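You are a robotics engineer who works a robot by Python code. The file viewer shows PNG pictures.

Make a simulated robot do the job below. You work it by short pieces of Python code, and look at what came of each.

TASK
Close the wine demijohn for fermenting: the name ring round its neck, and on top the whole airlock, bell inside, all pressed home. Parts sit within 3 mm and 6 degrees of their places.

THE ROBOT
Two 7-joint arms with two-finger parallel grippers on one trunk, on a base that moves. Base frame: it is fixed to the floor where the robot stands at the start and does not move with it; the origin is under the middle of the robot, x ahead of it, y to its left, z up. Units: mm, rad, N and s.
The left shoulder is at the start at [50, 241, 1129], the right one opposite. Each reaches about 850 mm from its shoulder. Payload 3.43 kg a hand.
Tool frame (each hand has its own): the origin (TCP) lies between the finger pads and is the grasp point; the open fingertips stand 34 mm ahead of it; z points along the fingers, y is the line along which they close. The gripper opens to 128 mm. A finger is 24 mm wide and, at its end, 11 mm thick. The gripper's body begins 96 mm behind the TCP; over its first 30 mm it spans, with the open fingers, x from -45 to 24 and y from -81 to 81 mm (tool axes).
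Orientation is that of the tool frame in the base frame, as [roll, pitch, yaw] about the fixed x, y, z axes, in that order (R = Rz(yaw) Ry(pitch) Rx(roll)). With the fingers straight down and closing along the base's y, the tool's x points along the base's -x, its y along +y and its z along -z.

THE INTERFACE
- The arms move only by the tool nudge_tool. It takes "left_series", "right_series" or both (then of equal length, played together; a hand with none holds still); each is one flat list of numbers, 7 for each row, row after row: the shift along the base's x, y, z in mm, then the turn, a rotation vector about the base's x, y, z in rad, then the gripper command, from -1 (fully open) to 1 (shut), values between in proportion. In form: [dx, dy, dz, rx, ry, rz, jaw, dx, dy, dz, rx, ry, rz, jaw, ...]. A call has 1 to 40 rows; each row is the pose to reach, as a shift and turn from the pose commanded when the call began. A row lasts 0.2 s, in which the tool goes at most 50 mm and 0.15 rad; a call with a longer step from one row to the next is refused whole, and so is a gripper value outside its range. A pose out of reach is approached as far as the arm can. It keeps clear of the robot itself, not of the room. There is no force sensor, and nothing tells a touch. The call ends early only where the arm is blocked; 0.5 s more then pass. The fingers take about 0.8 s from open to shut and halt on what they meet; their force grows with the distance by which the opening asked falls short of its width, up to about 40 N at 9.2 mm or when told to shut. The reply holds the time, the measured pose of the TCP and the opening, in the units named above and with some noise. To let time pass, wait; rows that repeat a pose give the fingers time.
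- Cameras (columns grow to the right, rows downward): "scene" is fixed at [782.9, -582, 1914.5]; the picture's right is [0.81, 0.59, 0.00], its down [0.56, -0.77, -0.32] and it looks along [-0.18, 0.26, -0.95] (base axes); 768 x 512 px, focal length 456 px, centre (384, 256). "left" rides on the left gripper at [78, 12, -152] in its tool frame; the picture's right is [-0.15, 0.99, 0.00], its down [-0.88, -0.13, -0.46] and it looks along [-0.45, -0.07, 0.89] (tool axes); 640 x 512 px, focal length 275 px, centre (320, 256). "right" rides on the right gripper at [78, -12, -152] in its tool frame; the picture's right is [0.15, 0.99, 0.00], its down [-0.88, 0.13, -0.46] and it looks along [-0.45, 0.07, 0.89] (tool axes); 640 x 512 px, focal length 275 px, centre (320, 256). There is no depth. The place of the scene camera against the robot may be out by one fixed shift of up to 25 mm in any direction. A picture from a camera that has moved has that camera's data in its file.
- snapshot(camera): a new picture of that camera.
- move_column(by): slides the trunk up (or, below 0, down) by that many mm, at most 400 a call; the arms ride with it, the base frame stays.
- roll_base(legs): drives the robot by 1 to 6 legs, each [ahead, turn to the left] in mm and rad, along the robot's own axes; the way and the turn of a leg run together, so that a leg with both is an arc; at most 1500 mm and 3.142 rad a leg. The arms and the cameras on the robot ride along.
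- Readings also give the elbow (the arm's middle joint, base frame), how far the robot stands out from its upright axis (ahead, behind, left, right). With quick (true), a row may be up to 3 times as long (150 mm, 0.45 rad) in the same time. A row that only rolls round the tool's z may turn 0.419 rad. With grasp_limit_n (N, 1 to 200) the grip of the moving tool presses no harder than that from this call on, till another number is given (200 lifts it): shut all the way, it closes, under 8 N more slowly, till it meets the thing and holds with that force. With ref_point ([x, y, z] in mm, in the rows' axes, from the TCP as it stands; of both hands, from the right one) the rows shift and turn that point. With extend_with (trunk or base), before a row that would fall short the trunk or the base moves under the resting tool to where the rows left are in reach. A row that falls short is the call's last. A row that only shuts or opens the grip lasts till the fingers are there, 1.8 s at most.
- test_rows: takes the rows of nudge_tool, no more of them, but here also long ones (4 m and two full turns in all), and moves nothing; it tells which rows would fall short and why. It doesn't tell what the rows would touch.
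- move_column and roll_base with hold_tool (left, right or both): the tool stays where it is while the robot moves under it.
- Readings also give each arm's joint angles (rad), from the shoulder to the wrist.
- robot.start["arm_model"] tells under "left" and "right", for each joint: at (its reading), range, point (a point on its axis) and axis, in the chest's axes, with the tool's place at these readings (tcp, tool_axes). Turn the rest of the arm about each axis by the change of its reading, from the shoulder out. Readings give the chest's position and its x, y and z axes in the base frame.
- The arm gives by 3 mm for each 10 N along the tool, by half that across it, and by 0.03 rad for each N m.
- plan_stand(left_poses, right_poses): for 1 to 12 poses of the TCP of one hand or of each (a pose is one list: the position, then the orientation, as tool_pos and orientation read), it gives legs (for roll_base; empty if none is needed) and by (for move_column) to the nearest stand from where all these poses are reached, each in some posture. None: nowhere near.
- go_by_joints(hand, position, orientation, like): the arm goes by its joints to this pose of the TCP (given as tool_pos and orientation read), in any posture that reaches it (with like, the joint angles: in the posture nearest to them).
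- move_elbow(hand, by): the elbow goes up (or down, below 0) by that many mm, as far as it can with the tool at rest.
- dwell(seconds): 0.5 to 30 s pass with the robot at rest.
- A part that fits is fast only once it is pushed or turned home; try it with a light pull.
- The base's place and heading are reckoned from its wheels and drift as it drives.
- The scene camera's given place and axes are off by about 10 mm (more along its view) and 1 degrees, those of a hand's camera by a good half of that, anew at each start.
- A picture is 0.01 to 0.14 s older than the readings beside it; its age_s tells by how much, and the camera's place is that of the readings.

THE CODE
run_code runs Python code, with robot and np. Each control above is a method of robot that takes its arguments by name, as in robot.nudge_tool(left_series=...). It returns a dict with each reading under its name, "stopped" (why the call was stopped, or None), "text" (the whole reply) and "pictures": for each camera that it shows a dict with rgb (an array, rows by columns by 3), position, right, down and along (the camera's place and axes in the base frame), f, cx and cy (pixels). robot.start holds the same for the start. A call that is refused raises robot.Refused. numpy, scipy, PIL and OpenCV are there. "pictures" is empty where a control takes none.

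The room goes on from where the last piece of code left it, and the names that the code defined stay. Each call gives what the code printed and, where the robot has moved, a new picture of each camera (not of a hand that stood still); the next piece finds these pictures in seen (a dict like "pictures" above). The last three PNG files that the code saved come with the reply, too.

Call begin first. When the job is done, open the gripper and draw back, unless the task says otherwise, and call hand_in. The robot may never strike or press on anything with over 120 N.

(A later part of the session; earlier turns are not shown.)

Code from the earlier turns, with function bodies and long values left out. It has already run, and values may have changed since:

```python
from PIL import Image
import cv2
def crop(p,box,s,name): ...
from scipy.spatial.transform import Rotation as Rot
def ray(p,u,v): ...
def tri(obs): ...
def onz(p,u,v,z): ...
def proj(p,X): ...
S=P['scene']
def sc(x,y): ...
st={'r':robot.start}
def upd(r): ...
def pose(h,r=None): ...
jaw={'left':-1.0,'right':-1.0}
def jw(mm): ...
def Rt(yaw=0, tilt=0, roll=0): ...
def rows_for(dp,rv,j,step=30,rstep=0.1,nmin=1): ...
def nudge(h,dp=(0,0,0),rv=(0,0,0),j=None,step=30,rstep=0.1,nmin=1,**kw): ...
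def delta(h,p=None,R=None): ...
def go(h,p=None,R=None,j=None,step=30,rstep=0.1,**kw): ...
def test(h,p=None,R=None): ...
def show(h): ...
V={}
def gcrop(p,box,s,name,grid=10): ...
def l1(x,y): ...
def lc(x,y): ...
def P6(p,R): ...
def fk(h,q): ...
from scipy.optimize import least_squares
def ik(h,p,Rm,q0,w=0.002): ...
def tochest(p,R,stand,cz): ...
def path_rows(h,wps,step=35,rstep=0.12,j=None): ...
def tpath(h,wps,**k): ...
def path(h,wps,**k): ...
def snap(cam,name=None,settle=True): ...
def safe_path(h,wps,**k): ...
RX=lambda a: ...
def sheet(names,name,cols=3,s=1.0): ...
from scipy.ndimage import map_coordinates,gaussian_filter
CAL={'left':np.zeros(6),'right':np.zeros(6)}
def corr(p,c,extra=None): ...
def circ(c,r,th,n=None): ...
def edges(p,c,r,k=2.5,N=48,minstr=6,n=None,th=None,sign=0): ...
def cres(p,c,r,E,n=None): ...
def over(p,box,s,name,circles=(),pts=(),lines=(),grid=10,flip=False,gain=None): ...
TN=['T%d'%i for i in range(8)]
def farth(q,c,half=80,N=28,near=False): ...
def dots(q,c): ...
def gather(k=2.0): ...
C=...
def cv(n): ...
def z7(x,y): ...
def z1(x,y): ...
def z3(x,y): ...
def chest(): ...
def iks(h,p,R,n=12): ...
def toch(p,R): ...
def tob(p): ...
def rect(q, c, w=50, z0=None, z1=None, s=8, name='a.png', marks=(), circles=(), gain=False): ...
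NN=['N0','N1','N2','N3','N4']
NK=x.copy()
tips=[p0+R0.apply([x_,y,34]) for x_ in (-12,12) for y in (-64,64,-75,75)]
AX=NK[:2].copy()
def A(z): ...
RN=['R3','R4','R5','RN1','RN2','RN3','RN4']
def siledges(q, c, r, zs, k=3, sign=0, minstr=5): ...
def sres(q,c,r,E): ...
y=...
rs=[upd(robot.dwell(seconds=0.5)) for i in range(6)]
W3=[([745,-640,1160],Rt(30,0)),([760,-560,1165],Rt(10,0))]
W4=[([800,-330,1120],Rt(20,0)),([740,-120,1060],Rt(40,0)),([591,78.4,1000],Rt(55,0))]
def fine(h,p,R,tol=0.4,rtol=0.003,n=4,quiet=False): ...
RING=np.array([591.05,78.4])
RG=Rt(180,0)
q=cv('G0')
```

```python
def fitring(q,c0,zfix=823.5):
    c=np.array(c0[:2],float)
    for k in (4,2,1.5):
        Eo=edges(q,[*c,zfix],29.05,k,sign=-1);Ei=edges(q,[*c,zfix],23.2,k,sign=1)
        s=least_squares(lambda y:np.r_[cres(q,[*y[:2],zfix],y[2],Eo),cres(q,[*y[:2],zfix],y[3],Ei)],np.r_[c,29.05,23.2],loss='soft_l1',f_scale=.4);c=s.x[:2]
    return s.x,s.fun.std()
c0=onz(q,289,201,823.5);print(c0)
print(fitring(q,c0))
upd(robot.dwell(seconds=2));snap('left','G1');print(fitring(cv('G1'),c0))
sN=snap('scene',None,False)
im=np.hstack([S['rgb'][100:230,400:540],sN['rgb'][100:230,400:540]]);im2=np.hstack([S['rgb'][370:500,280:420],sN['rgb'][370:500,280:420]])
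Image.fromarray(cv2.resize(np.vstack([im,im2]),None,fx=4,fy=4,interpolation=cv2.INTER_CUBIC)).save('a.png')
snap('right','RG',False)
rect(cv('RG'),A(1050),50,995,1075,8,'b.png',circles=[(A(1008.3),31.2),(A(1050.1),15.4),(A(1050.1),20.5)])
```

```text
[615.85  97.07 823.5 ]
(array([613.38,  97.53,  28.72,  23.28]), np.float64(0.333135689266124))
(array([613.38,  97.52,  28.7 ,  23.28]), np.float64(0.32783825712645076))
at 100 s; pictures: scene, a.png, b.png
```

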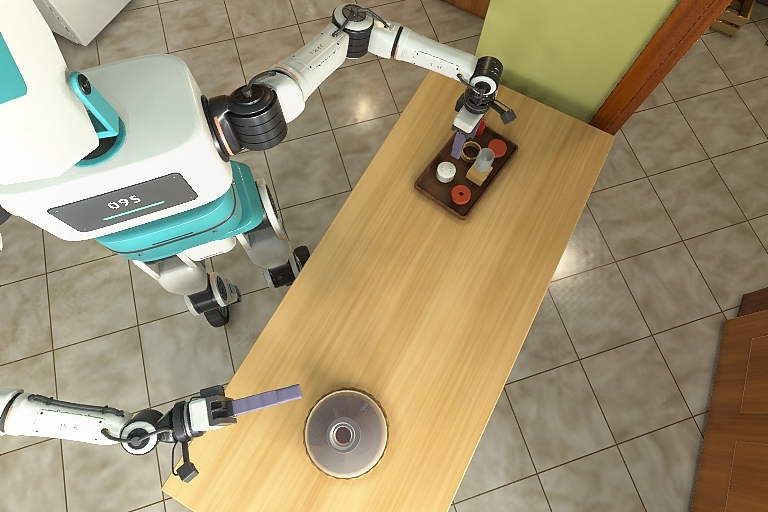

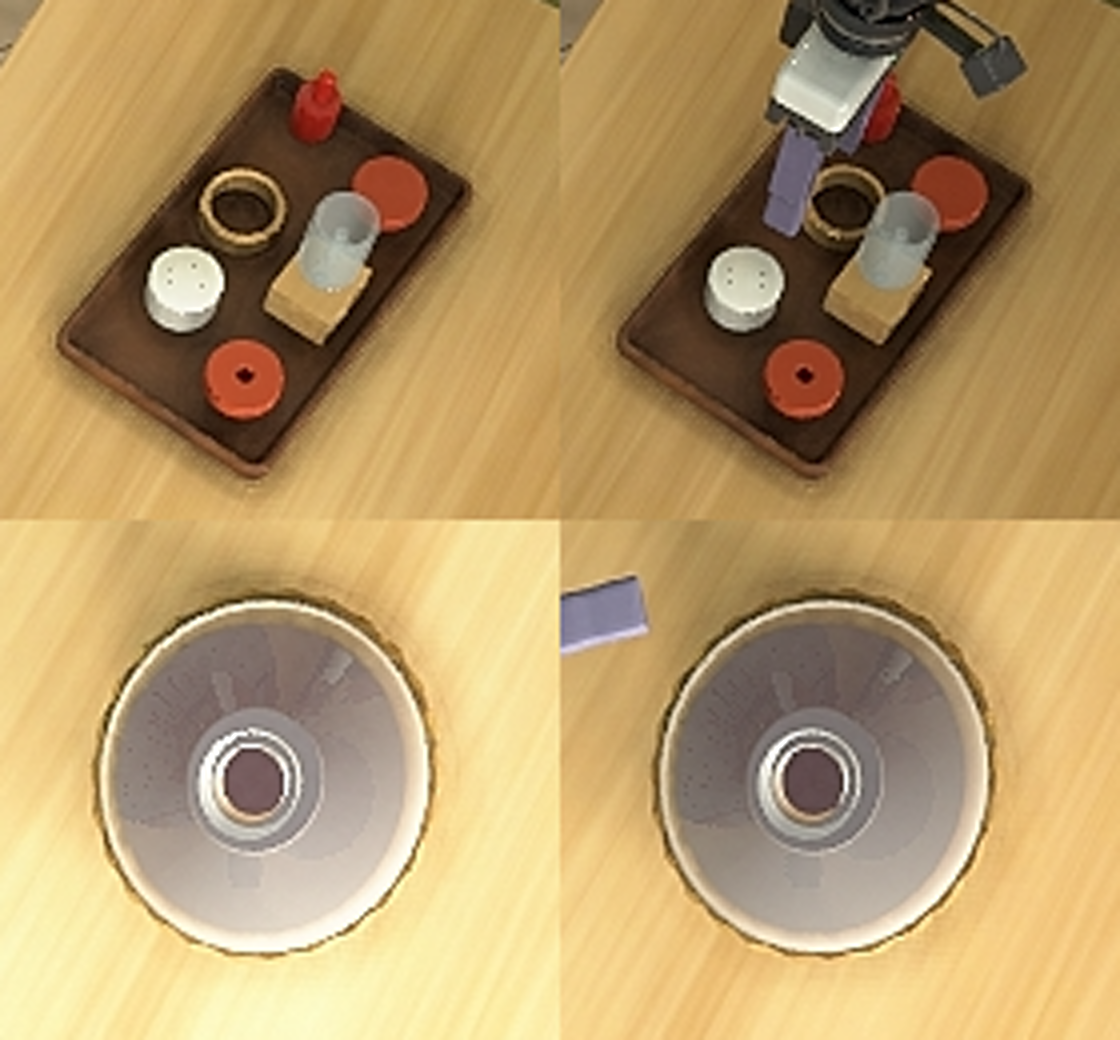

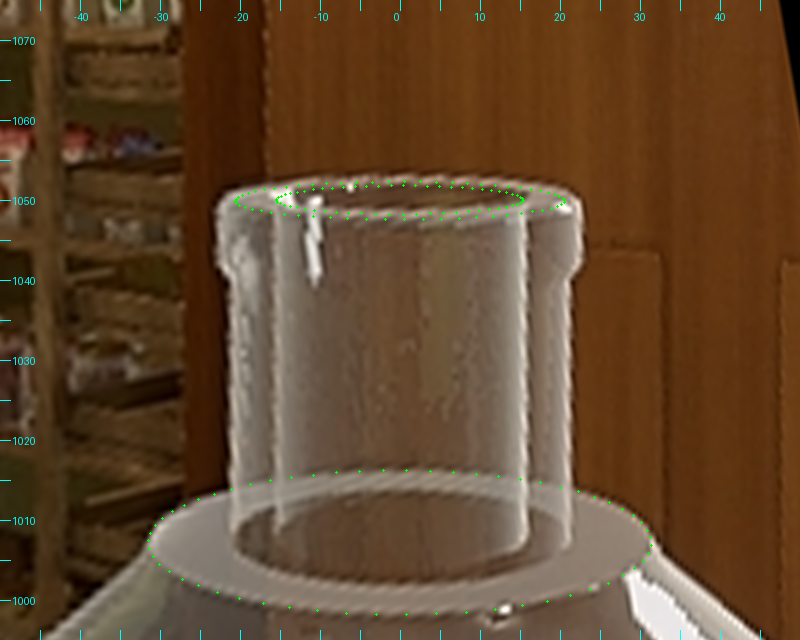

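```python
RING=np.array([613.4,97.5]);RG=Rt(178,0)
go('left',[*RING,885],RG,step=10)
for i in range(5):
    p0,R0=pose('left');dp,rv=delta('left',[*RING,885],RG)
    nudge('left',dp,(0,0,0),nmin=2);p1,R1=pose('left');upd(robot.dwell(seconds=0.5));p2,R2=pose('left')
    print('cmd',dp,'got',p1-p0,p2-p0,'rot',(R2*R0.inv()).as_rotvec()*1000,'roterr',rv*1000,st['r']['chest position'])
```

```text
left [613.3, 96.6, 886.0] [-3.141, 0.0, -0.031] open 67.0 q [1.871, 2.239, -1.899, 1.222, -1.717, 1.424, -0.375] elb [341.4, -25.2, 1170.0] t 101.2
cmd [ 0.1  0.9 -1. ] got [ 0.2  1.9 -2.6] [ 0.1  1.9 -2.6] rot [ 1.94 -2.06  0.  ] roterr [-0.59  0.02 -3.91] [143.7, -493.0, 1226.5]
cmd [ 0.  -1.   1.6] got [ 0.5 -0.9  2.5] [ 0.4 -0.8  2.4] rot [2.03 0.94 0.  ] roterr [-2.53  2.08 -3.91] [143.7, -493.0, 1226.5]
cmd [-0.4 -0.2 -0.8] got [-0.5 -0.2 -1.8] [-0.3 -0.3 -1.7] rot [0. 0. 0.] roterr [-4.56  1.15 -3.91] [143.7, -493.0, 1226.5]
cmd [-0.1  0.1  0.9] got [0. 0. 0.] [-0.1  0.   0. ] rot [0. 0. 0.] roterr [-4.56  1.15 -3.91] [143.7, -493.0, 1226.5]
cmd [0.  0.1 0.9] got [-0.1  0.2  1.5] [0.1 0.3 2.8] rot [0. 0. 0.] roterr [-4.56  1.15 -3.91] [143.7, -493.0, 1226.5]
at 107 s; pictures: scene, left
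```

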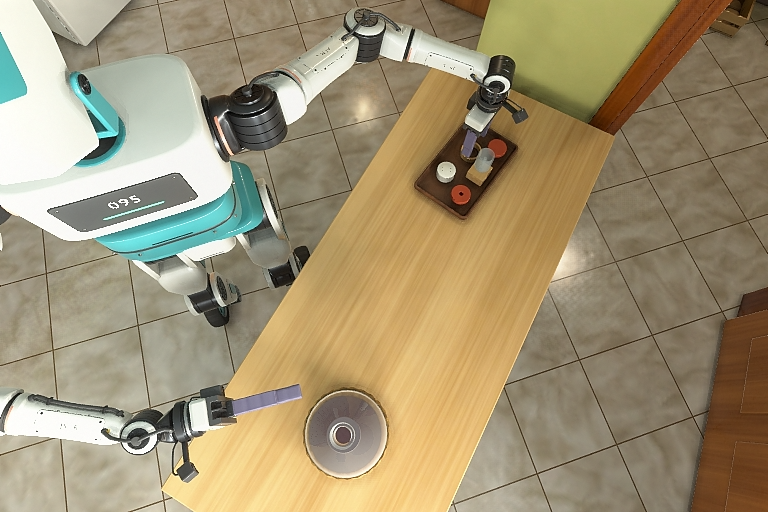

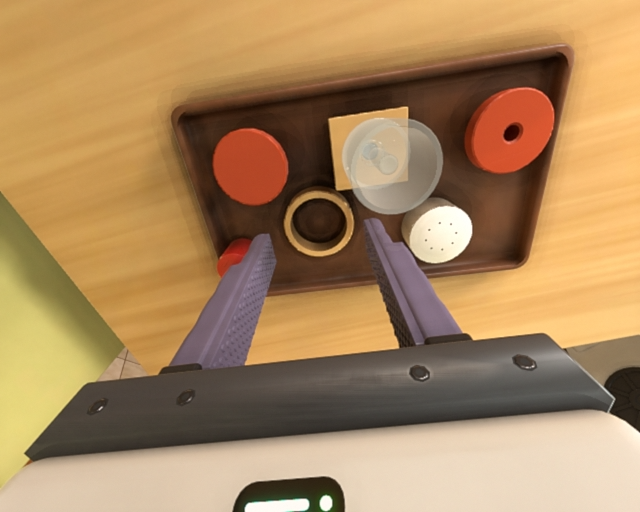

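```python
TR={}
def tr_reset(h):
    p,R=pose(h);TR[h]=dict(p=p.copy(),R=R,D=[np.zeros(6)])
def tr_sample(h):
    p,R=pose(h);t=TR[h];t['D'].append(np.r_[p-t['p'],(R*t['R'].inv()).as_rotvec()]);t['D']=t['D'][-12:]
def cmdpose(h):
    t=TR[h];m=np.mean(t['D'],0);return t['p']+m[:3],Rot.from_rotvec(m[3:])*t['R']
def send(h,rows,sample=True,**kw):
    r=upd(robot.nudge_tool(**{h+'_series':[float(x) for x in rows]},**kw))
    t=TR[h];l=np.array(rows[-7:]);jaw[h]=l[6]
    if r['stopped']: print(r['text']);tr_reset(h)
    else:
        t['p']=t['p']+l[:3];t['R']=Rot.from_rotvec(l[3:6])*t['R']
        if sample: tr_sample(h)
    return r
def path_rows(h,wps,step=35,rstep=0.12,j=None):
    p0,R0=cmdpose(h);pp,Rp=p0,R0;out=[]
    j=jaw[h] if j is None else j
    for p,R in wps:
        p=np.array(p,float);rv=(R*Rp.inv()).as_rotvec()
        n=int(max(1,np.ceil(np.linalg.norm(p-pp)/step),np.ceil(np.linalg.norm(rv)/rstep)))
        for i in range(1,n+1):
            out+=list(pp+(p-pp)*i/n-p0)+list((Rot.from_rotvec(rv*i/n)*Rp*R0.inv()).as_rotvec())+[j]
        pp,Rp=p,R
    return [float(x) for x in out]
def path(h,wps,sample=True,quiet=False,**k):
    r=send(h,path_rows(h,wps,**k),sample)
    if not quiet: show(h)
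    return r
def nudge(h,dp=(0,0,0),rv=(0,0,0),j=None,step=30,rstep=0.1,nmin=1,sample=True,**kw):
    return send(h,rows_for(dp,rv,jaw[h] if j is None else j,step,rstep,nmin),sample,**kw)
def grip(h,j,limit=None,rows=3):
    kw={} if limit is None else dict(grasp_limit_n=limit)
    r=send(h,[0,0,0,0,0,0,j]*rows,False,**kw);show(h);return r
tr_reset('left');tr_reset('right')
snap('left','G2');x,sd=fitring(cv('G2'),RING);print(x,sd)
RING=x[:2]
path('left',[([*RING,872],RG)],step=6)
path('left',[([*RING,862],RG)],step=5)
snap('left','G3');print(fitring(cv('G3'),RING))
```

```text
[613.56  99.31  28.66  23.27] 0.3254094969618789
left [613.1, 99.9, 872.4] [-3.139, -0.002, -0.038] open 67.0 q [1.916, 2.241, -1.944, 1.197, -1.737, 1.403, -0.398] elb [343.6, -23.3, 1161.1] t 108.0
left [613.7, 99.1, 859.7] [-3.138, -0.001, -0.041] open 67.0 q [1.934, 2.234, -1.981, 1.176, -1.735, 1.375, -0.405] elb [345.5, -22.7, 1157.5] t 109.0
(array([613.58,  97.52,  28.72,  23.41]), np.float64(0.3640157510824156))
at 110 s; pictures: scene, left
```

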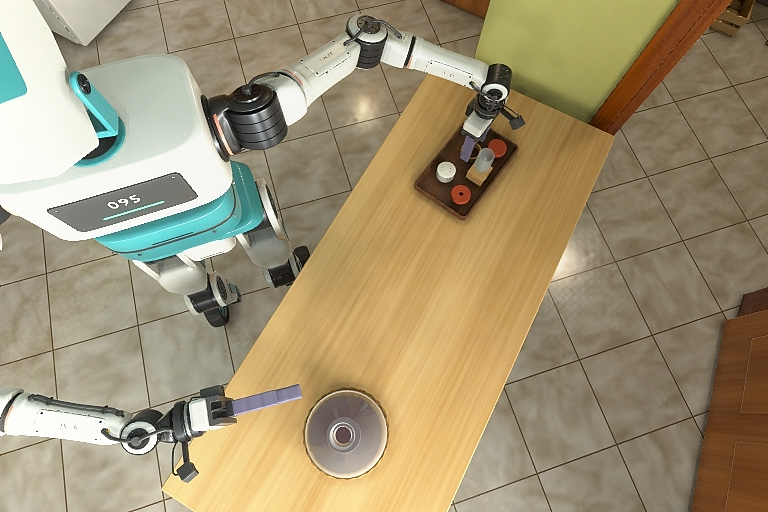

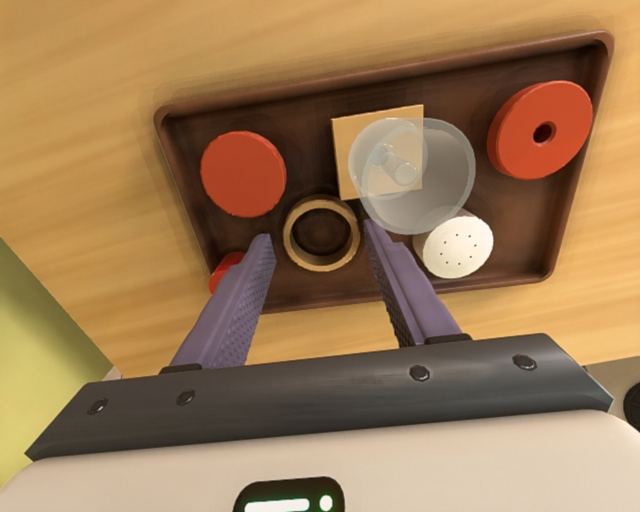

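```python
path('left',[([613.5,98.0,852],RG),([613.5,98.0,844],RG)],step=4)
snap('left','G4');print(fitring(cv('G4'),RING));show('left')
grip('left',1.0,limit=22)
snap('left','G5');print(fitring(cv('G5'),RING));show('left')
over(cv('G5'),(250,180,400,300),7,'a.png')
```

```text
left [613.7, 98.1, 844.1] [-3.138, 0.001, -0.041] open 67.0 q [1.96, 2.231, -2.037, 1.159, -1.731, 1.339, -0.407] elb [348.2, -24.2, 1152.5] t 110.8
(array([613.15,  98.06,  28.65,  23.58]), np.float64(0.4504873806012955))
left [613.8, 98.1, 844.4] [-3.138, -0.001, -0.041] open 67.0 q [1.958, 2.231, -2.035, 1.159, -1.731, 1.339, -0.407] elb [348.2, -24.2, 1152.5] t 111.3
left [613.6, 98.2, 844.3] [-3.138, -0.001, -0.041] open 55.5 q [1.958, 2.231, -2.035, 1.159, -1.731, 1.339, -0.407] elb [348.2, -24.2, 1152.5] t 112.9
(array([613.22,  98.72,  28.74,  23.56]), np.float64(0.475899086736947))
left [613.6, 98.2, 844.3] [-3.138, -0.001, -0.041] open 55.5 q [1.958, 2.231, -2.035, 1.159, -1.731, 1.339, -0.407] elb [348.2, -24.2, 1152.5] t 113.4
at 113 s; pictures: scene, left, a.png
```

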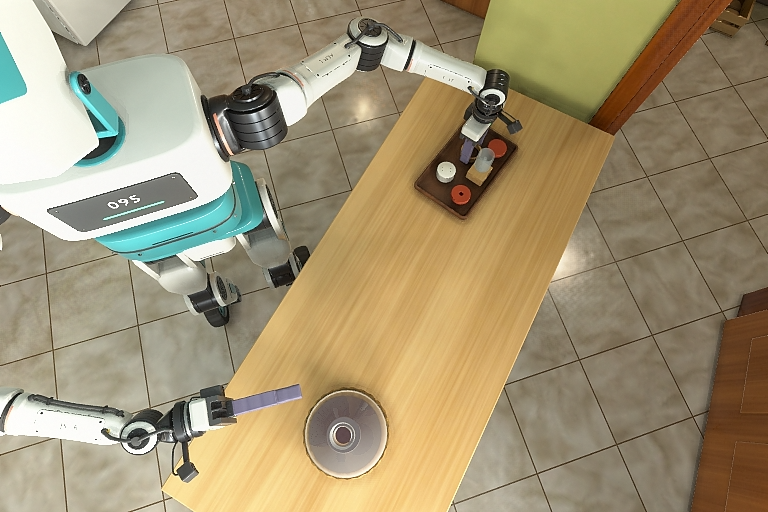

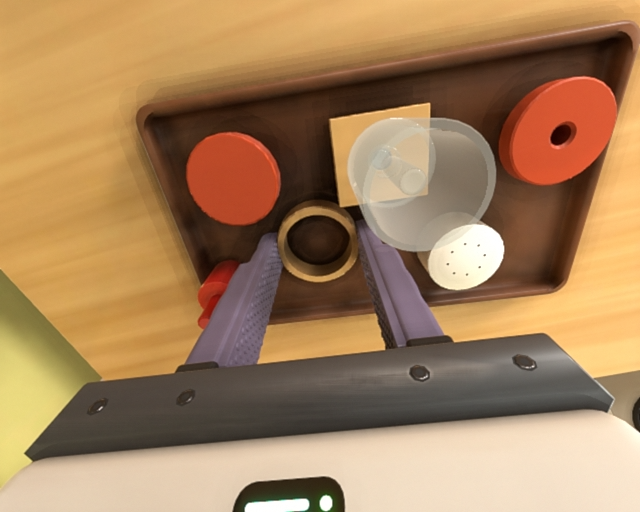

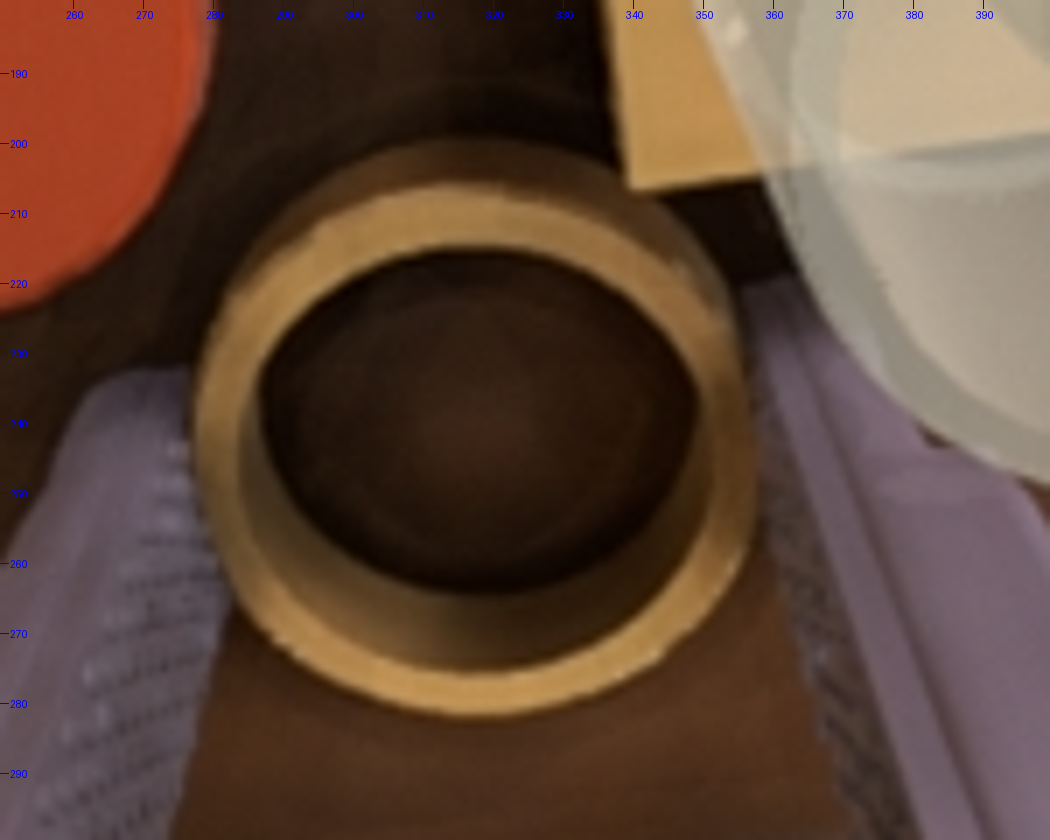

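```python
def intool(p,X):
    p0,R0=pose('left',p['reading']);return R0.inv().apply(np.array(X)-p0)
x,_=fitring(cv('G5'),RING);ringT=intool(V['G5'],[x[0],x[1],823.5]);print('ring top in tool',ringT)
path('left',[([611,100,880],RG),([605,100,990],RG)],step=12)
snap('left','G6');q=cv('G6');p0,R0=pose('left');c=p0+R0.apply(ringT);print(c,fitring(q,c,c[2]))
RP=Rt(-40,0)
safe_path('left',[([660,-20,1030],Rt(120,0)),([740,-120,1060],Rt(70,0)),([800,-330,1120],Rt(20,0))])
safe_path('left',[([775,-560,1150],Rt(-25,0)),([*AX,1150],RP)])
path('left',[([*AX,1110],RP)],step=10)
snap('left','P0');snap('right','RP0',False)
rect(cv('RP0'),A(1050),50,995,1125,8,'b.png')
```

```text
ring top in tool [-0.42 -0.43 20.8 ]
left [605.1, 97.2, 989.7] [-3.138, -0.001, -0.041] open 55.5 q [1.74, 2.269, -1.578, 1.314, -1.71, 1.66, -0.368] elb [329.1, -18.8, 1201.2] t 116.7
[604.62 100.22 969.8 ] (array([604.86,  98.47,  29.14,  23.39]), np.float64(0.4664716995805823))
left [800.3, -328.3, 1122.0] [3.14, 0.002, -2.791] open 55.5 q [1.66, 1.286, -1.276, 1.415, -1.611, 1.951, -2.037] elb [584.1, -153.4, 1248.3] t 122.7
left [754.6, -683.4, 1147.4] [-3.14, -0.007, 2.448] open 55.5 q [1.824, 0.321, -1.522, 0.775, -1.489, 1.838, -2.733] elb [608.2, -433.4, 1304.5] t 125.3
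left [753.2, -681.9, 1109.8] [-3.133, -0.001, 2.443] open 55.5 q [1.761, 0.377, -1.525, 0.881, -1.497, 1.772, -2.691] elb [617.7, -420.9, 1287.3] t 127.1
at 128 s; pictures: scene, left, b.png
```

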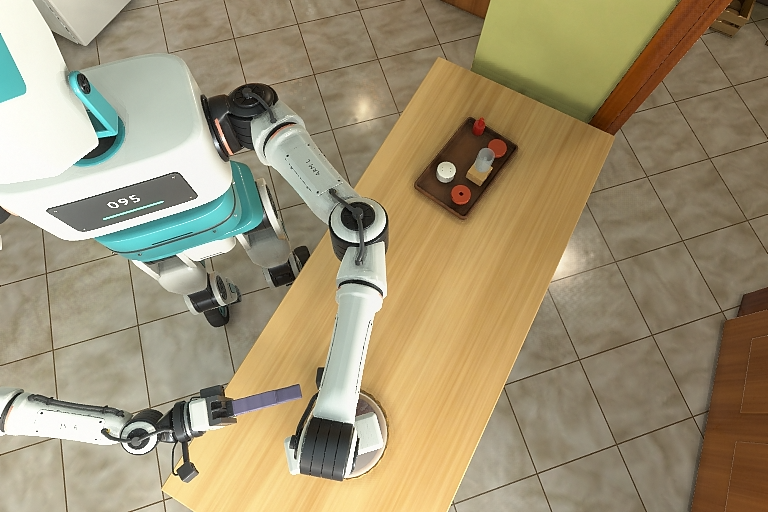

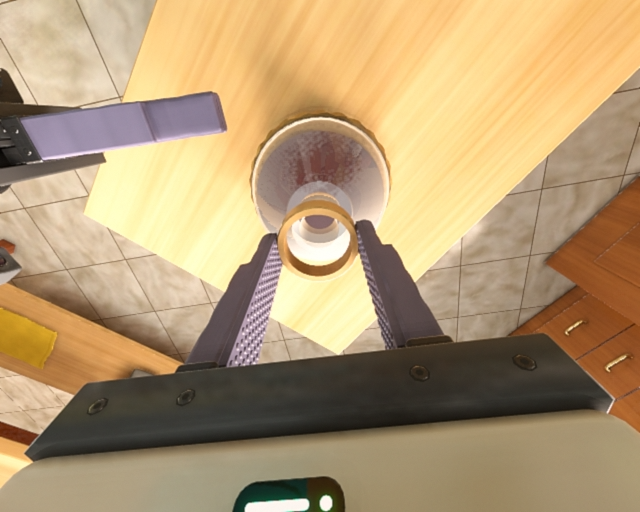

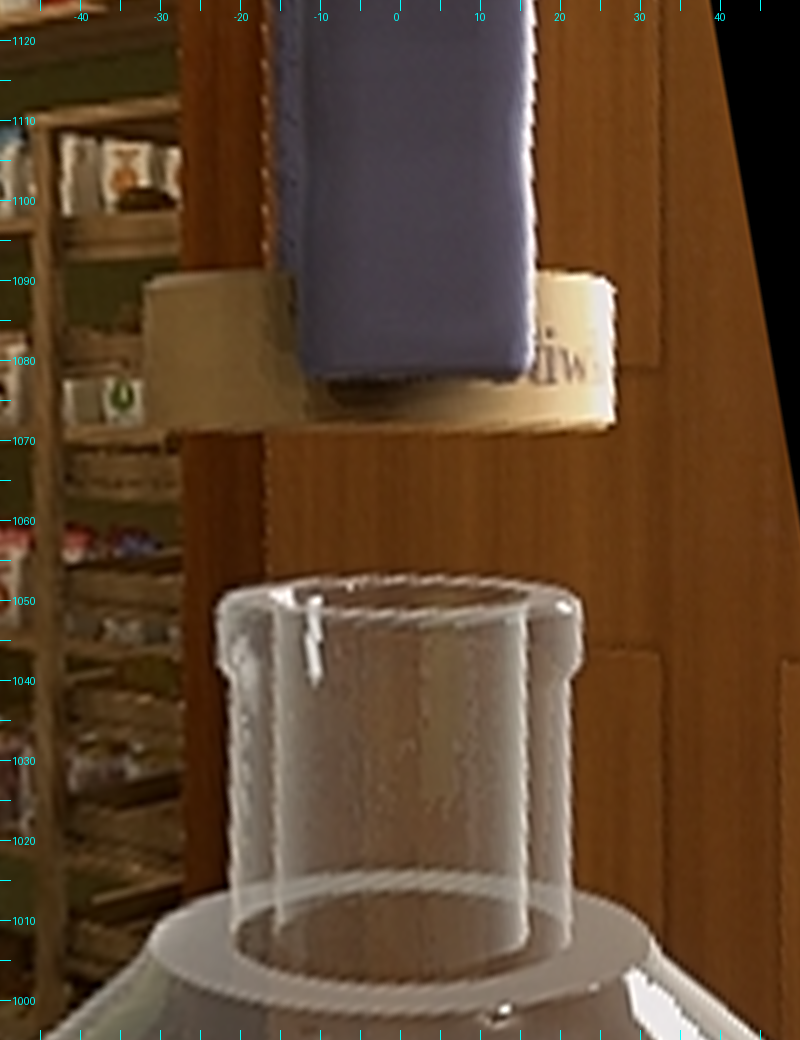

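```python
E_=st['e'].copy();F_=np.array([-E_[1],E_[0],0]);print(E_,F_)
p0,_=pose('left');print(p0,cmdpose('left')[0])
tgt=np.r_[(p0+2.6*E_)[:2],1094]
path('left',[(tgt,RP)],step=5)
upd(robot.dwell(seconds=1.0))
def both(nm):
    snap('left',nm);snap('right','R'+nm,False);show('left');return cv(nm),cv('R'+nm)
def sil(q,c,r,zs,sign=0,ks=(4,2,1.5)):
    c=np.array(c[:2],float);d=c-q['position'][:2];d/=np.linalg.norm(d);e=np.array([d[1],-d[0]])
    a=0
    for k in ks:
        E=siledges(q,c+a*e,r,zs,k,sign)
        s=least_squares(lambda y:sres(q,c+y[0]*e,y[1],E),[a,r],loss='soft_l1',f_scale=.3);a,r=s.x
    return np.array([a,r,s.fun.std(),len(E)])
ql,qr=both('P1')
print('neck',sil(qr,AX,21.2,np.arange(1018,1038,1.),-1),'ring',sil(qr,AX,29.4,np.arange(1059,1071,1.)))
p0,R0=pose('left');c=p0+R0.apply(ringT);print(c)
rect(qr,A(1050),50,995,1095,8,'b.png')
over(ql,(265,170,375,295),8,'a.png',[(A(1008),30.9),(A(1050.1),15.5),(A(1008),15.5),(A(1047),22.3),(c,29),(c,23.4)],gain=1)
```

```text
[ 0.7  -0.71  0.  ] [0.71 0.7  0.  ]
[ 753.2 -681.9 1109.8] [ 754.59 -682.17 1109.97]
left [754.2, -683.5, 1093.8] [-3.133, -0.001, 2.443] open 55.5 q [1.735, 0.384, -1.529, 0.901, -1.504, 1.744, -2.683] elb [618.5, -418.0, 1278.4] t 128.9
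left [754.3, -683.5, 1093.7] [-3.133, -0.001, 2.443] open 55.5 q [1.735, 0.384, -1.529, 0.901, -1.504, 1.744, -2.683] elb [618.5, -418.0, 1278.4] t 130.4
neck [-0.01 21.23  0.09 40.  ] ring [-1.63 29.28  0.13 24.  ]
[ 754.22 -684.23 1072.9 ]
at 130 s; pictures: scene, left, b.png, a.png
```

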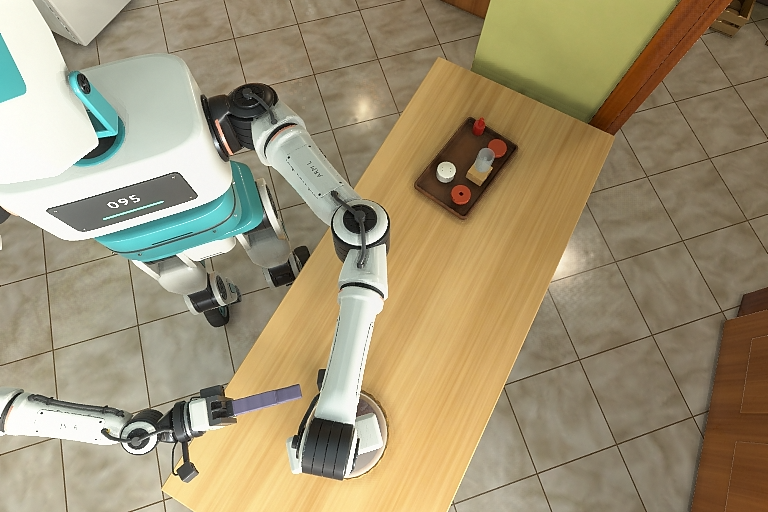

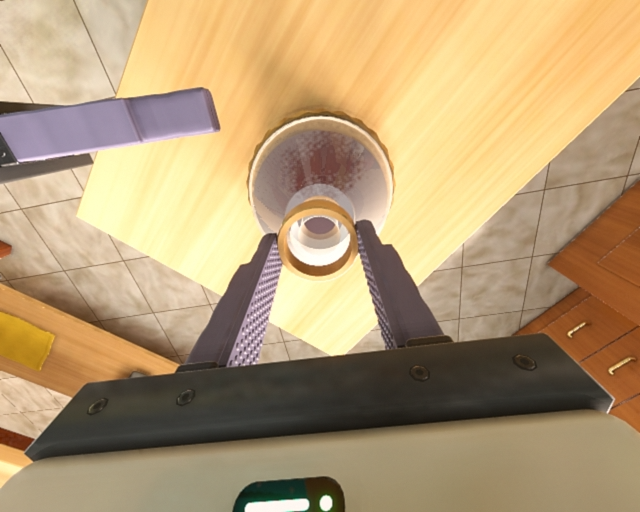

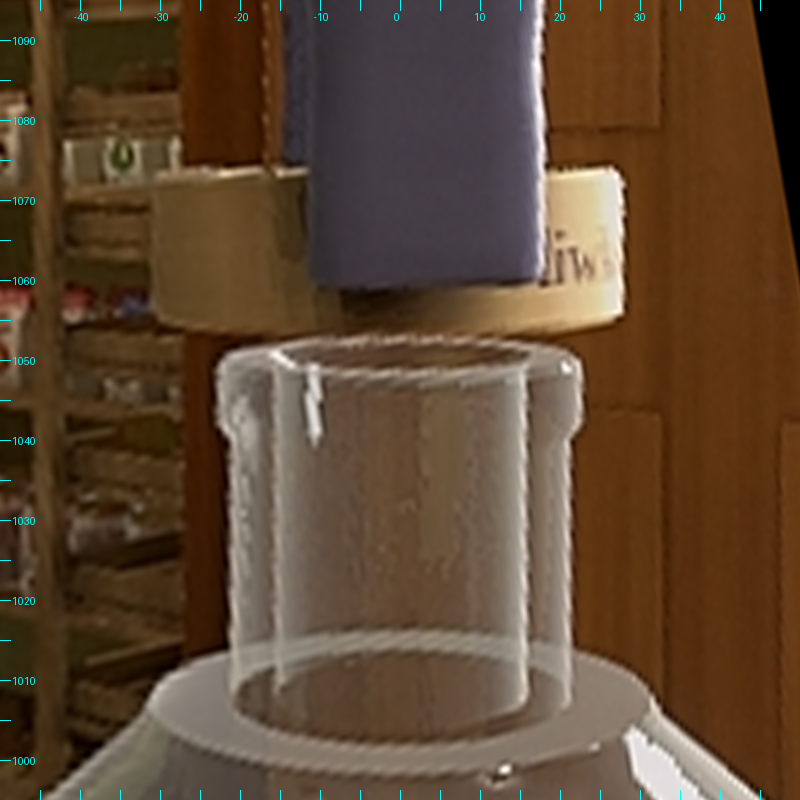

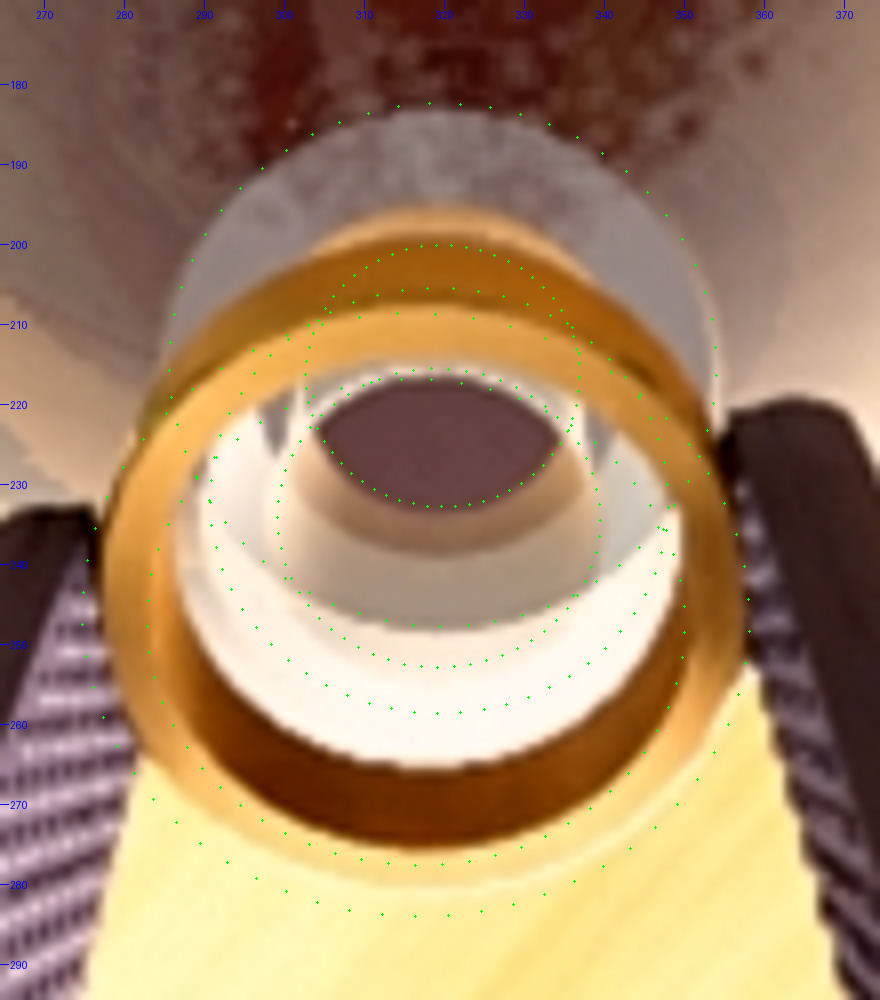

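```python
for n in TN+NN+['G0','G1','G2','G3','G4','G5','G6','P0','P1']:
    p=V[n];p0,R0=pose('left',p['reading']);M=np.array([p['right'],p['down'],p['along']]).T
    Rr_=R0.inv()*Rot.from_matrix(M)
    if n=='T0':Rref=Rr_
    print(n,R0.inv().apply(p['position']-p0),(Rr_*Rref.inv()).as_rotvec()*1000)
```

```text
T0 [  77.06   12.08 -150.49] [0. 0. 0.]
T1 [  75.67   12.71 -153.  ] [-0.17  1.64  2.37]
T2 [  76.11   10.67 -151.78] [ 1.12  1.24 -1.65]
T3 [  77.23   10.81 -151.82] [1.85 0.77 0.13]
T4 [  76.78   11.25 -150.51] [ 2.31  2.02 -0.02]
T5 [  76.71   11.47 -151.24] [-0.01 -2.69 -1.15]
T6 [  77.97   11.55 -152.31] [ 1.86 -1.46  0.68]
T7 [  78.25   13.1  -151.11] [1.72 1.21 0.38]
N0 [  77.42   11.27 -151.29] [0.98 0.47 0.95]
N1 [  79.41   10.79 -152.24] [1.51 0.6  0.3 ]
N2 [  77.51   12.01 -151.61] [-0.56  1.16  0.59]
N3 [  77.85   11.24 -153.74] [1.47 3.76 0.1 ]
N4 [  76.86   12.05 -153.73] [4.08 0.5  3.69]
G0 [  76.94   10.98 -152.11] [1.07 4.48 0.73]
G1 [  76.94   11.08 -152.11] [1.03 4.5  0.66]
G2 [  76.61    9.74 -151.57] [ 0.09  1.6  -0.45]
G3 [  77.29   10.9  -153.26] [ 0.97  1.29 -3.32]
G4 [  77.3    11.1  -153.76] [-0.37 -0.22 -1.81]
G5 [  77.3    11.1  -153.66] [-0.47 -0.4  -2.01]
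G6 [  76.56   12.73 -151.97] [ 0.84  1.01 -2.65]
P0 [  77.16   13.41 -152.44] [ 2.41  2.3  -0.23]
P1 [  78.17   12.43 -152.93] [1.71 1.2  0.05]
at 130 s; pictures: none, as the robot has not moved
```

```python
def fitneck(q,c=None):
    c=AX.copy() if c is None else c
    for k in (2.5,1.5):
        E0=edges(q,[*c,1050.1],15.48,k,th=farth(q,c,45,14,near=True),sign=1)
        E1=edges(q,[*c,1008],15.48,k,th=farth(q,c,45,14),sign=1)
        E2=edges(q,[*c,1008],30.9,k,th=farth(q,c,75,30,near=True),minstr=3)
        s=least_squares(lambda y:np.r_[cres(q,[*y,1050.1],15.48,E0),cres(q,[*y,1008],15.48,E1),cres(q,[*y,1008],30.9,E2)],c,loss='soft_l1',f_scale=.3);c=s.x
    return c
def fitc(q,c,specs,ks=(3,2,1.5),freez=True):
    # specs: (dz, r, 'near'/'far'/'all', half angle, sign)
    c=np.array(c,float)
    for k in ks:
        Es=[edges(q,c+[0,0,dz],r,k,th=None if w=='all' else farth(q,c,h,24,near=(w=='near')),sign=sg,minstr=3) for dz,r,w,h,sg in specs]
        z0=c[2]
        s=least_squares(lambda y:np.concatenate([cres(q,y+[0,0,sp[0]],sp[1],E) for sp,E in zip(specs,Es)]+[[(y[2]-z0)*(0.05 if freez else 100)]]),c,loss='soft_l1',f_scale=.3);c=s.x
    return c,s.fun.std()
def EF(d): return np.array([d[:2]@E_[:2],d[:2]@F_[:2]])
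def ringoff(ql,z):
    n=fitneck(ql);c,sd=fitc(ql,[*AX,z],[(0,23.4,'far',80,1),(-18,23.4,'far',80,-1)],freez=False)
    return EF(c[:2]-n),EF(n-AX),sd
print(ringoff(ql,1073.3))
```

```text
(array([-0.86, -0.71]), array([ 0.74, -0.41]), np.float64(0.6274133882751222))
at 130 s; pictures: none, as the robot has not moved
```

```python
nudge('left',1.4*E_+0.7*F_+[0,0,-2],nmin=2)
ql,qr=both('P2')
print('neck',sil(qr,AX,21.2,np.arange(1018,1038,1.),-1),'ring',sil(qr,AX,29.4,np.arange(1057,1069,1.)))
print(ringoff(ql,1071.3))
rect(qr,A(1050),50,995,1095,8,'b.png')
```

```text
left [755.2, -683.0, 1091.3] [-3.141, 0.0, 2.443] open 55.5 q [1.733, 0.379, -1.534, 0.894, -1.511, 1.74, -2.686] elb [619.0, -422.6, 1275.8] t 131.4
neck [-0.02 21.23  0.1  40.  ] ring [ 0.14 29.22  0.12 24.  ]
(array([0.91, 0.16]), array([-0.5 ,  0.68]), np.float64(0.6626634491536143))
at 131 s; pictures: scene, b.png
```

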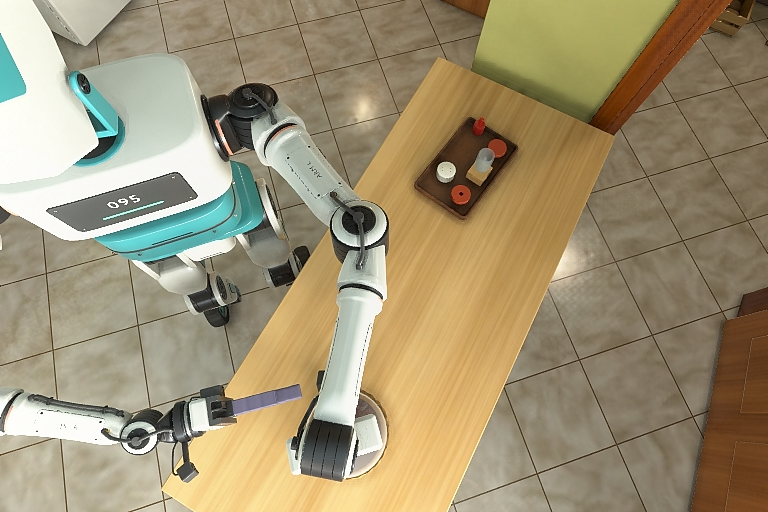

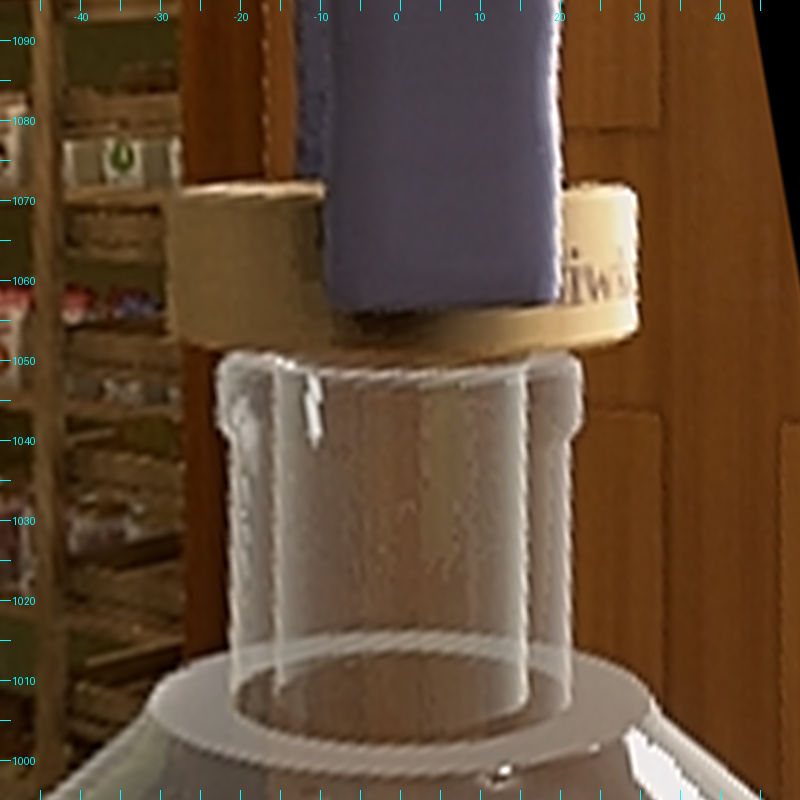

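```python
nudge('left',[0,0,-10],step=2)
ql,qr=both('P3')
print('neck',sil(qr,AX,21.2,np.arange(1018,1034,1.),-1),'ring',sil(qr,AX,29.4,np.arange(1047,1059,1.)))
rect(qr,A(1050),50,995,1095,8,'b.png')
```

```text
left [756.4, -683.4, 1083.8] [-3.141, 0.0, 2.443] open 55.5 q [1.717, 0.384, -1.538, 0.906, -1.517, 1.723, -2.683] elb [620.6, -423.1, 1269.7] t 133.2
neck [-0.02 21.24  0.09 32.  ] ring [ 0.42 29.19  0.13 24.  ]
at 133 s; pictures: scene, left, b.png
```

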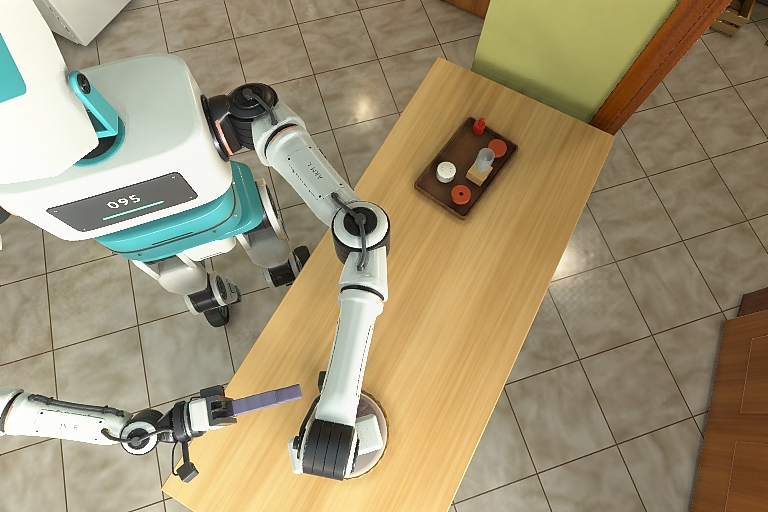

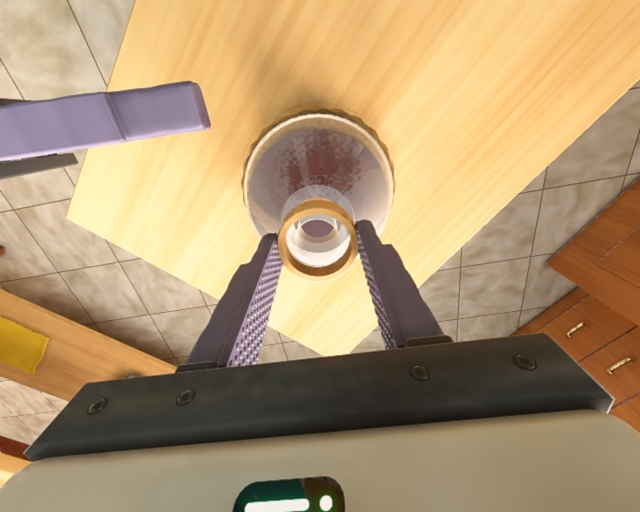

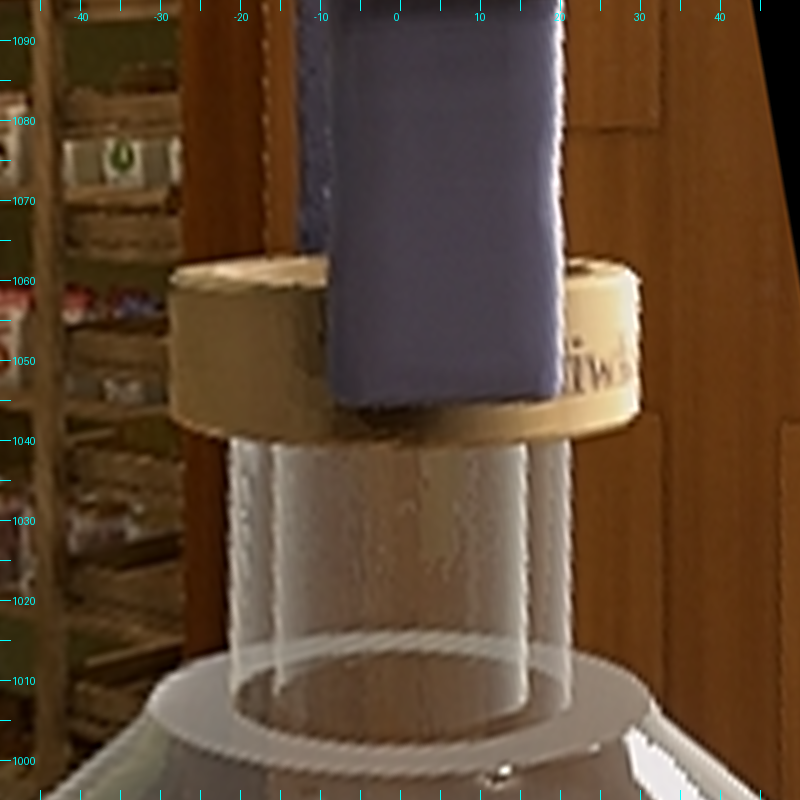

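```python
nudge('left',-0.3*E_+[0,0,-33],step=3)
ql,qr=both('P4')
print('neck',sil(qr,AX,21.2,np.arange(1034,1039,1.),-1),'ring',sil(qr,AX,29.4,np.arange(1017,1026,1.)))
rect(qr,A(1050),50,985,1075,9,'b.png',circles=[(A(1008.3),29.2),(A(1026.3),29.2)])
```

```text
left [756.3, -682.4, 1049.9] [-3.141, 0.0, 2.443] open 55.5 q [1.669, 0.403, -1.573, 0.948, -1.517, 1.653, -2.662] elb [622.4, -413.6, 1260.2] t 136.4
neck [-0.06 21.23  0.09 10.  ] ring [ 0.21 29.32  0.09 18.  ]
at 136 s; pictures: scene, left, b.png
```

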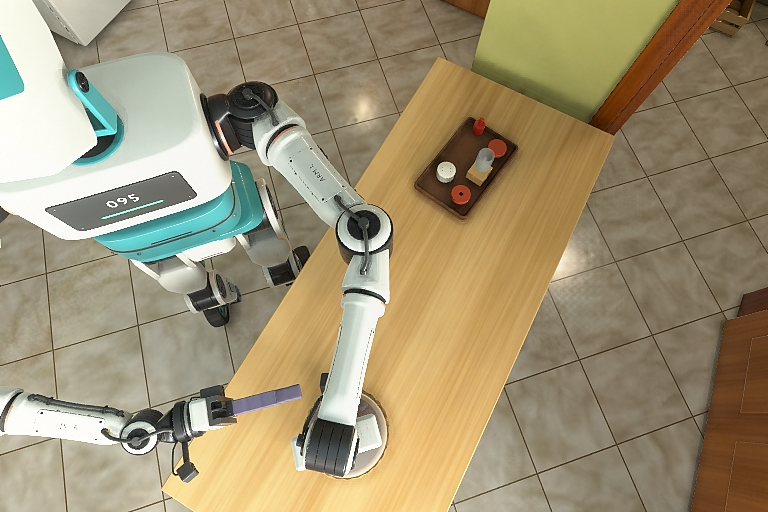

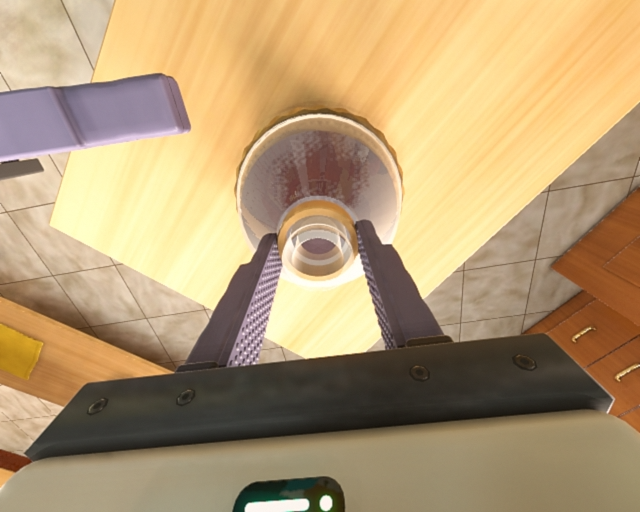

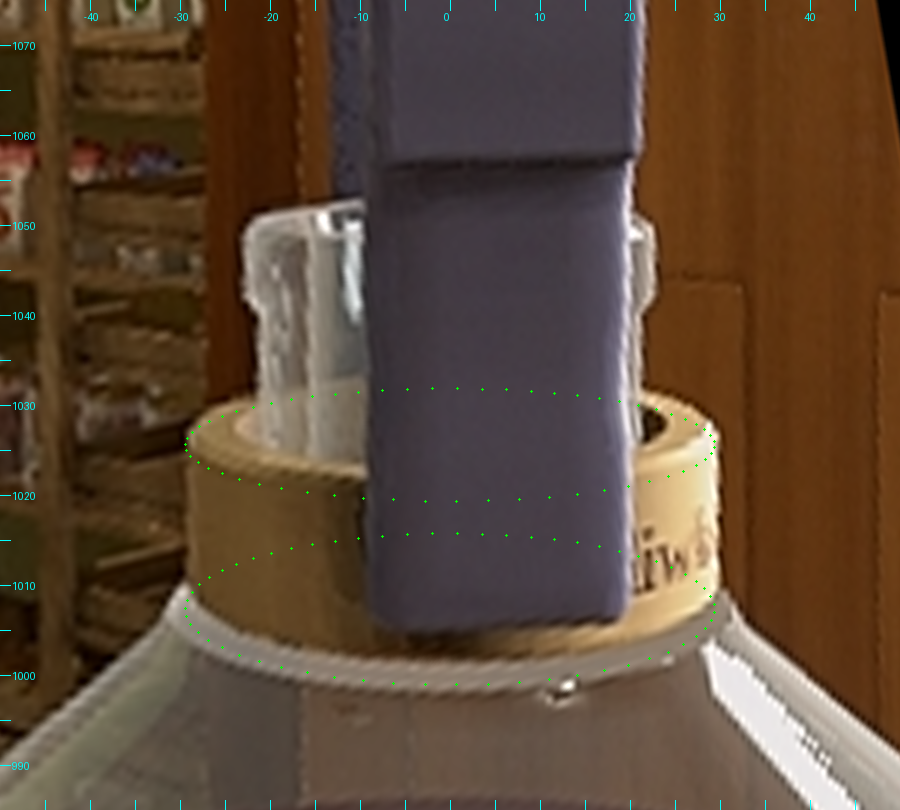

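```python
nudge('left',[0,0,-5.5],step=1.5,sample=False)
ql,qr=both('P5')
a=rect(qr,A(1050),45,990,1060,7,None,circles=[(A(1008.3),29.2),(A(1026.3),29.2)])
nudge('left',[0,0,3],step=1.5,sample=False)
grip('left',jw(72))
nudge('left',[0,0,70],step=10)
ql,qr=both('P6')
b=rect(qr,A(1050),45,990,1060,7,None,circles=[(A(1008.3),29.2),(A(1026.3),29.2)])
def hcat(ims,name): 
    h=max(i.height for i in ims);o=Image.new('RGB',(sum(i.width for i in ims),h));x=0
    for i in ims:o.paste(i,(x,0));x+=i.width
    o.save(name)
hcat([a,b],'b.png')
print('neck',sil(qr,AX,21.2,np.arange(1033,1039,1.),-1),'ring',sil(qr,AX,29.4,np.arange(1015,1024,1.)))
```

```text
left [754.7, -684.0, 1047.4] [-3.139, 0.002, 2.443] open 55.5 q [1.665, 0.405, -1.573, 0.948, -1.518, 1.648, -2.663] elb [624.8, -416.4, 1258.9] t 138.0
left [756.0, -683.5, 1045.0] [-3.139, 0.002, 2.443] open 71.2 q [1.665, 0.407, -1.573, 0.953, -1.518, 1.646, -2.66] elb [621.5, -414.2, 1255.6] t 139.8
left [756.2, -685.3, 1117.6] [-3.139, 0.002, 2.443] open 71.2 q [1.775, 0.356, -1.543, 0.848, -1.489, 1.768, -2.704] elb [614.4, -426.5, 1294.4] t 142.2
neck [-0.06 21.22  0.08 12.  ] ring [ 0.25 29.32  0.14 18.  ]
at 142 s; pictures: scene, left, b.png
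```

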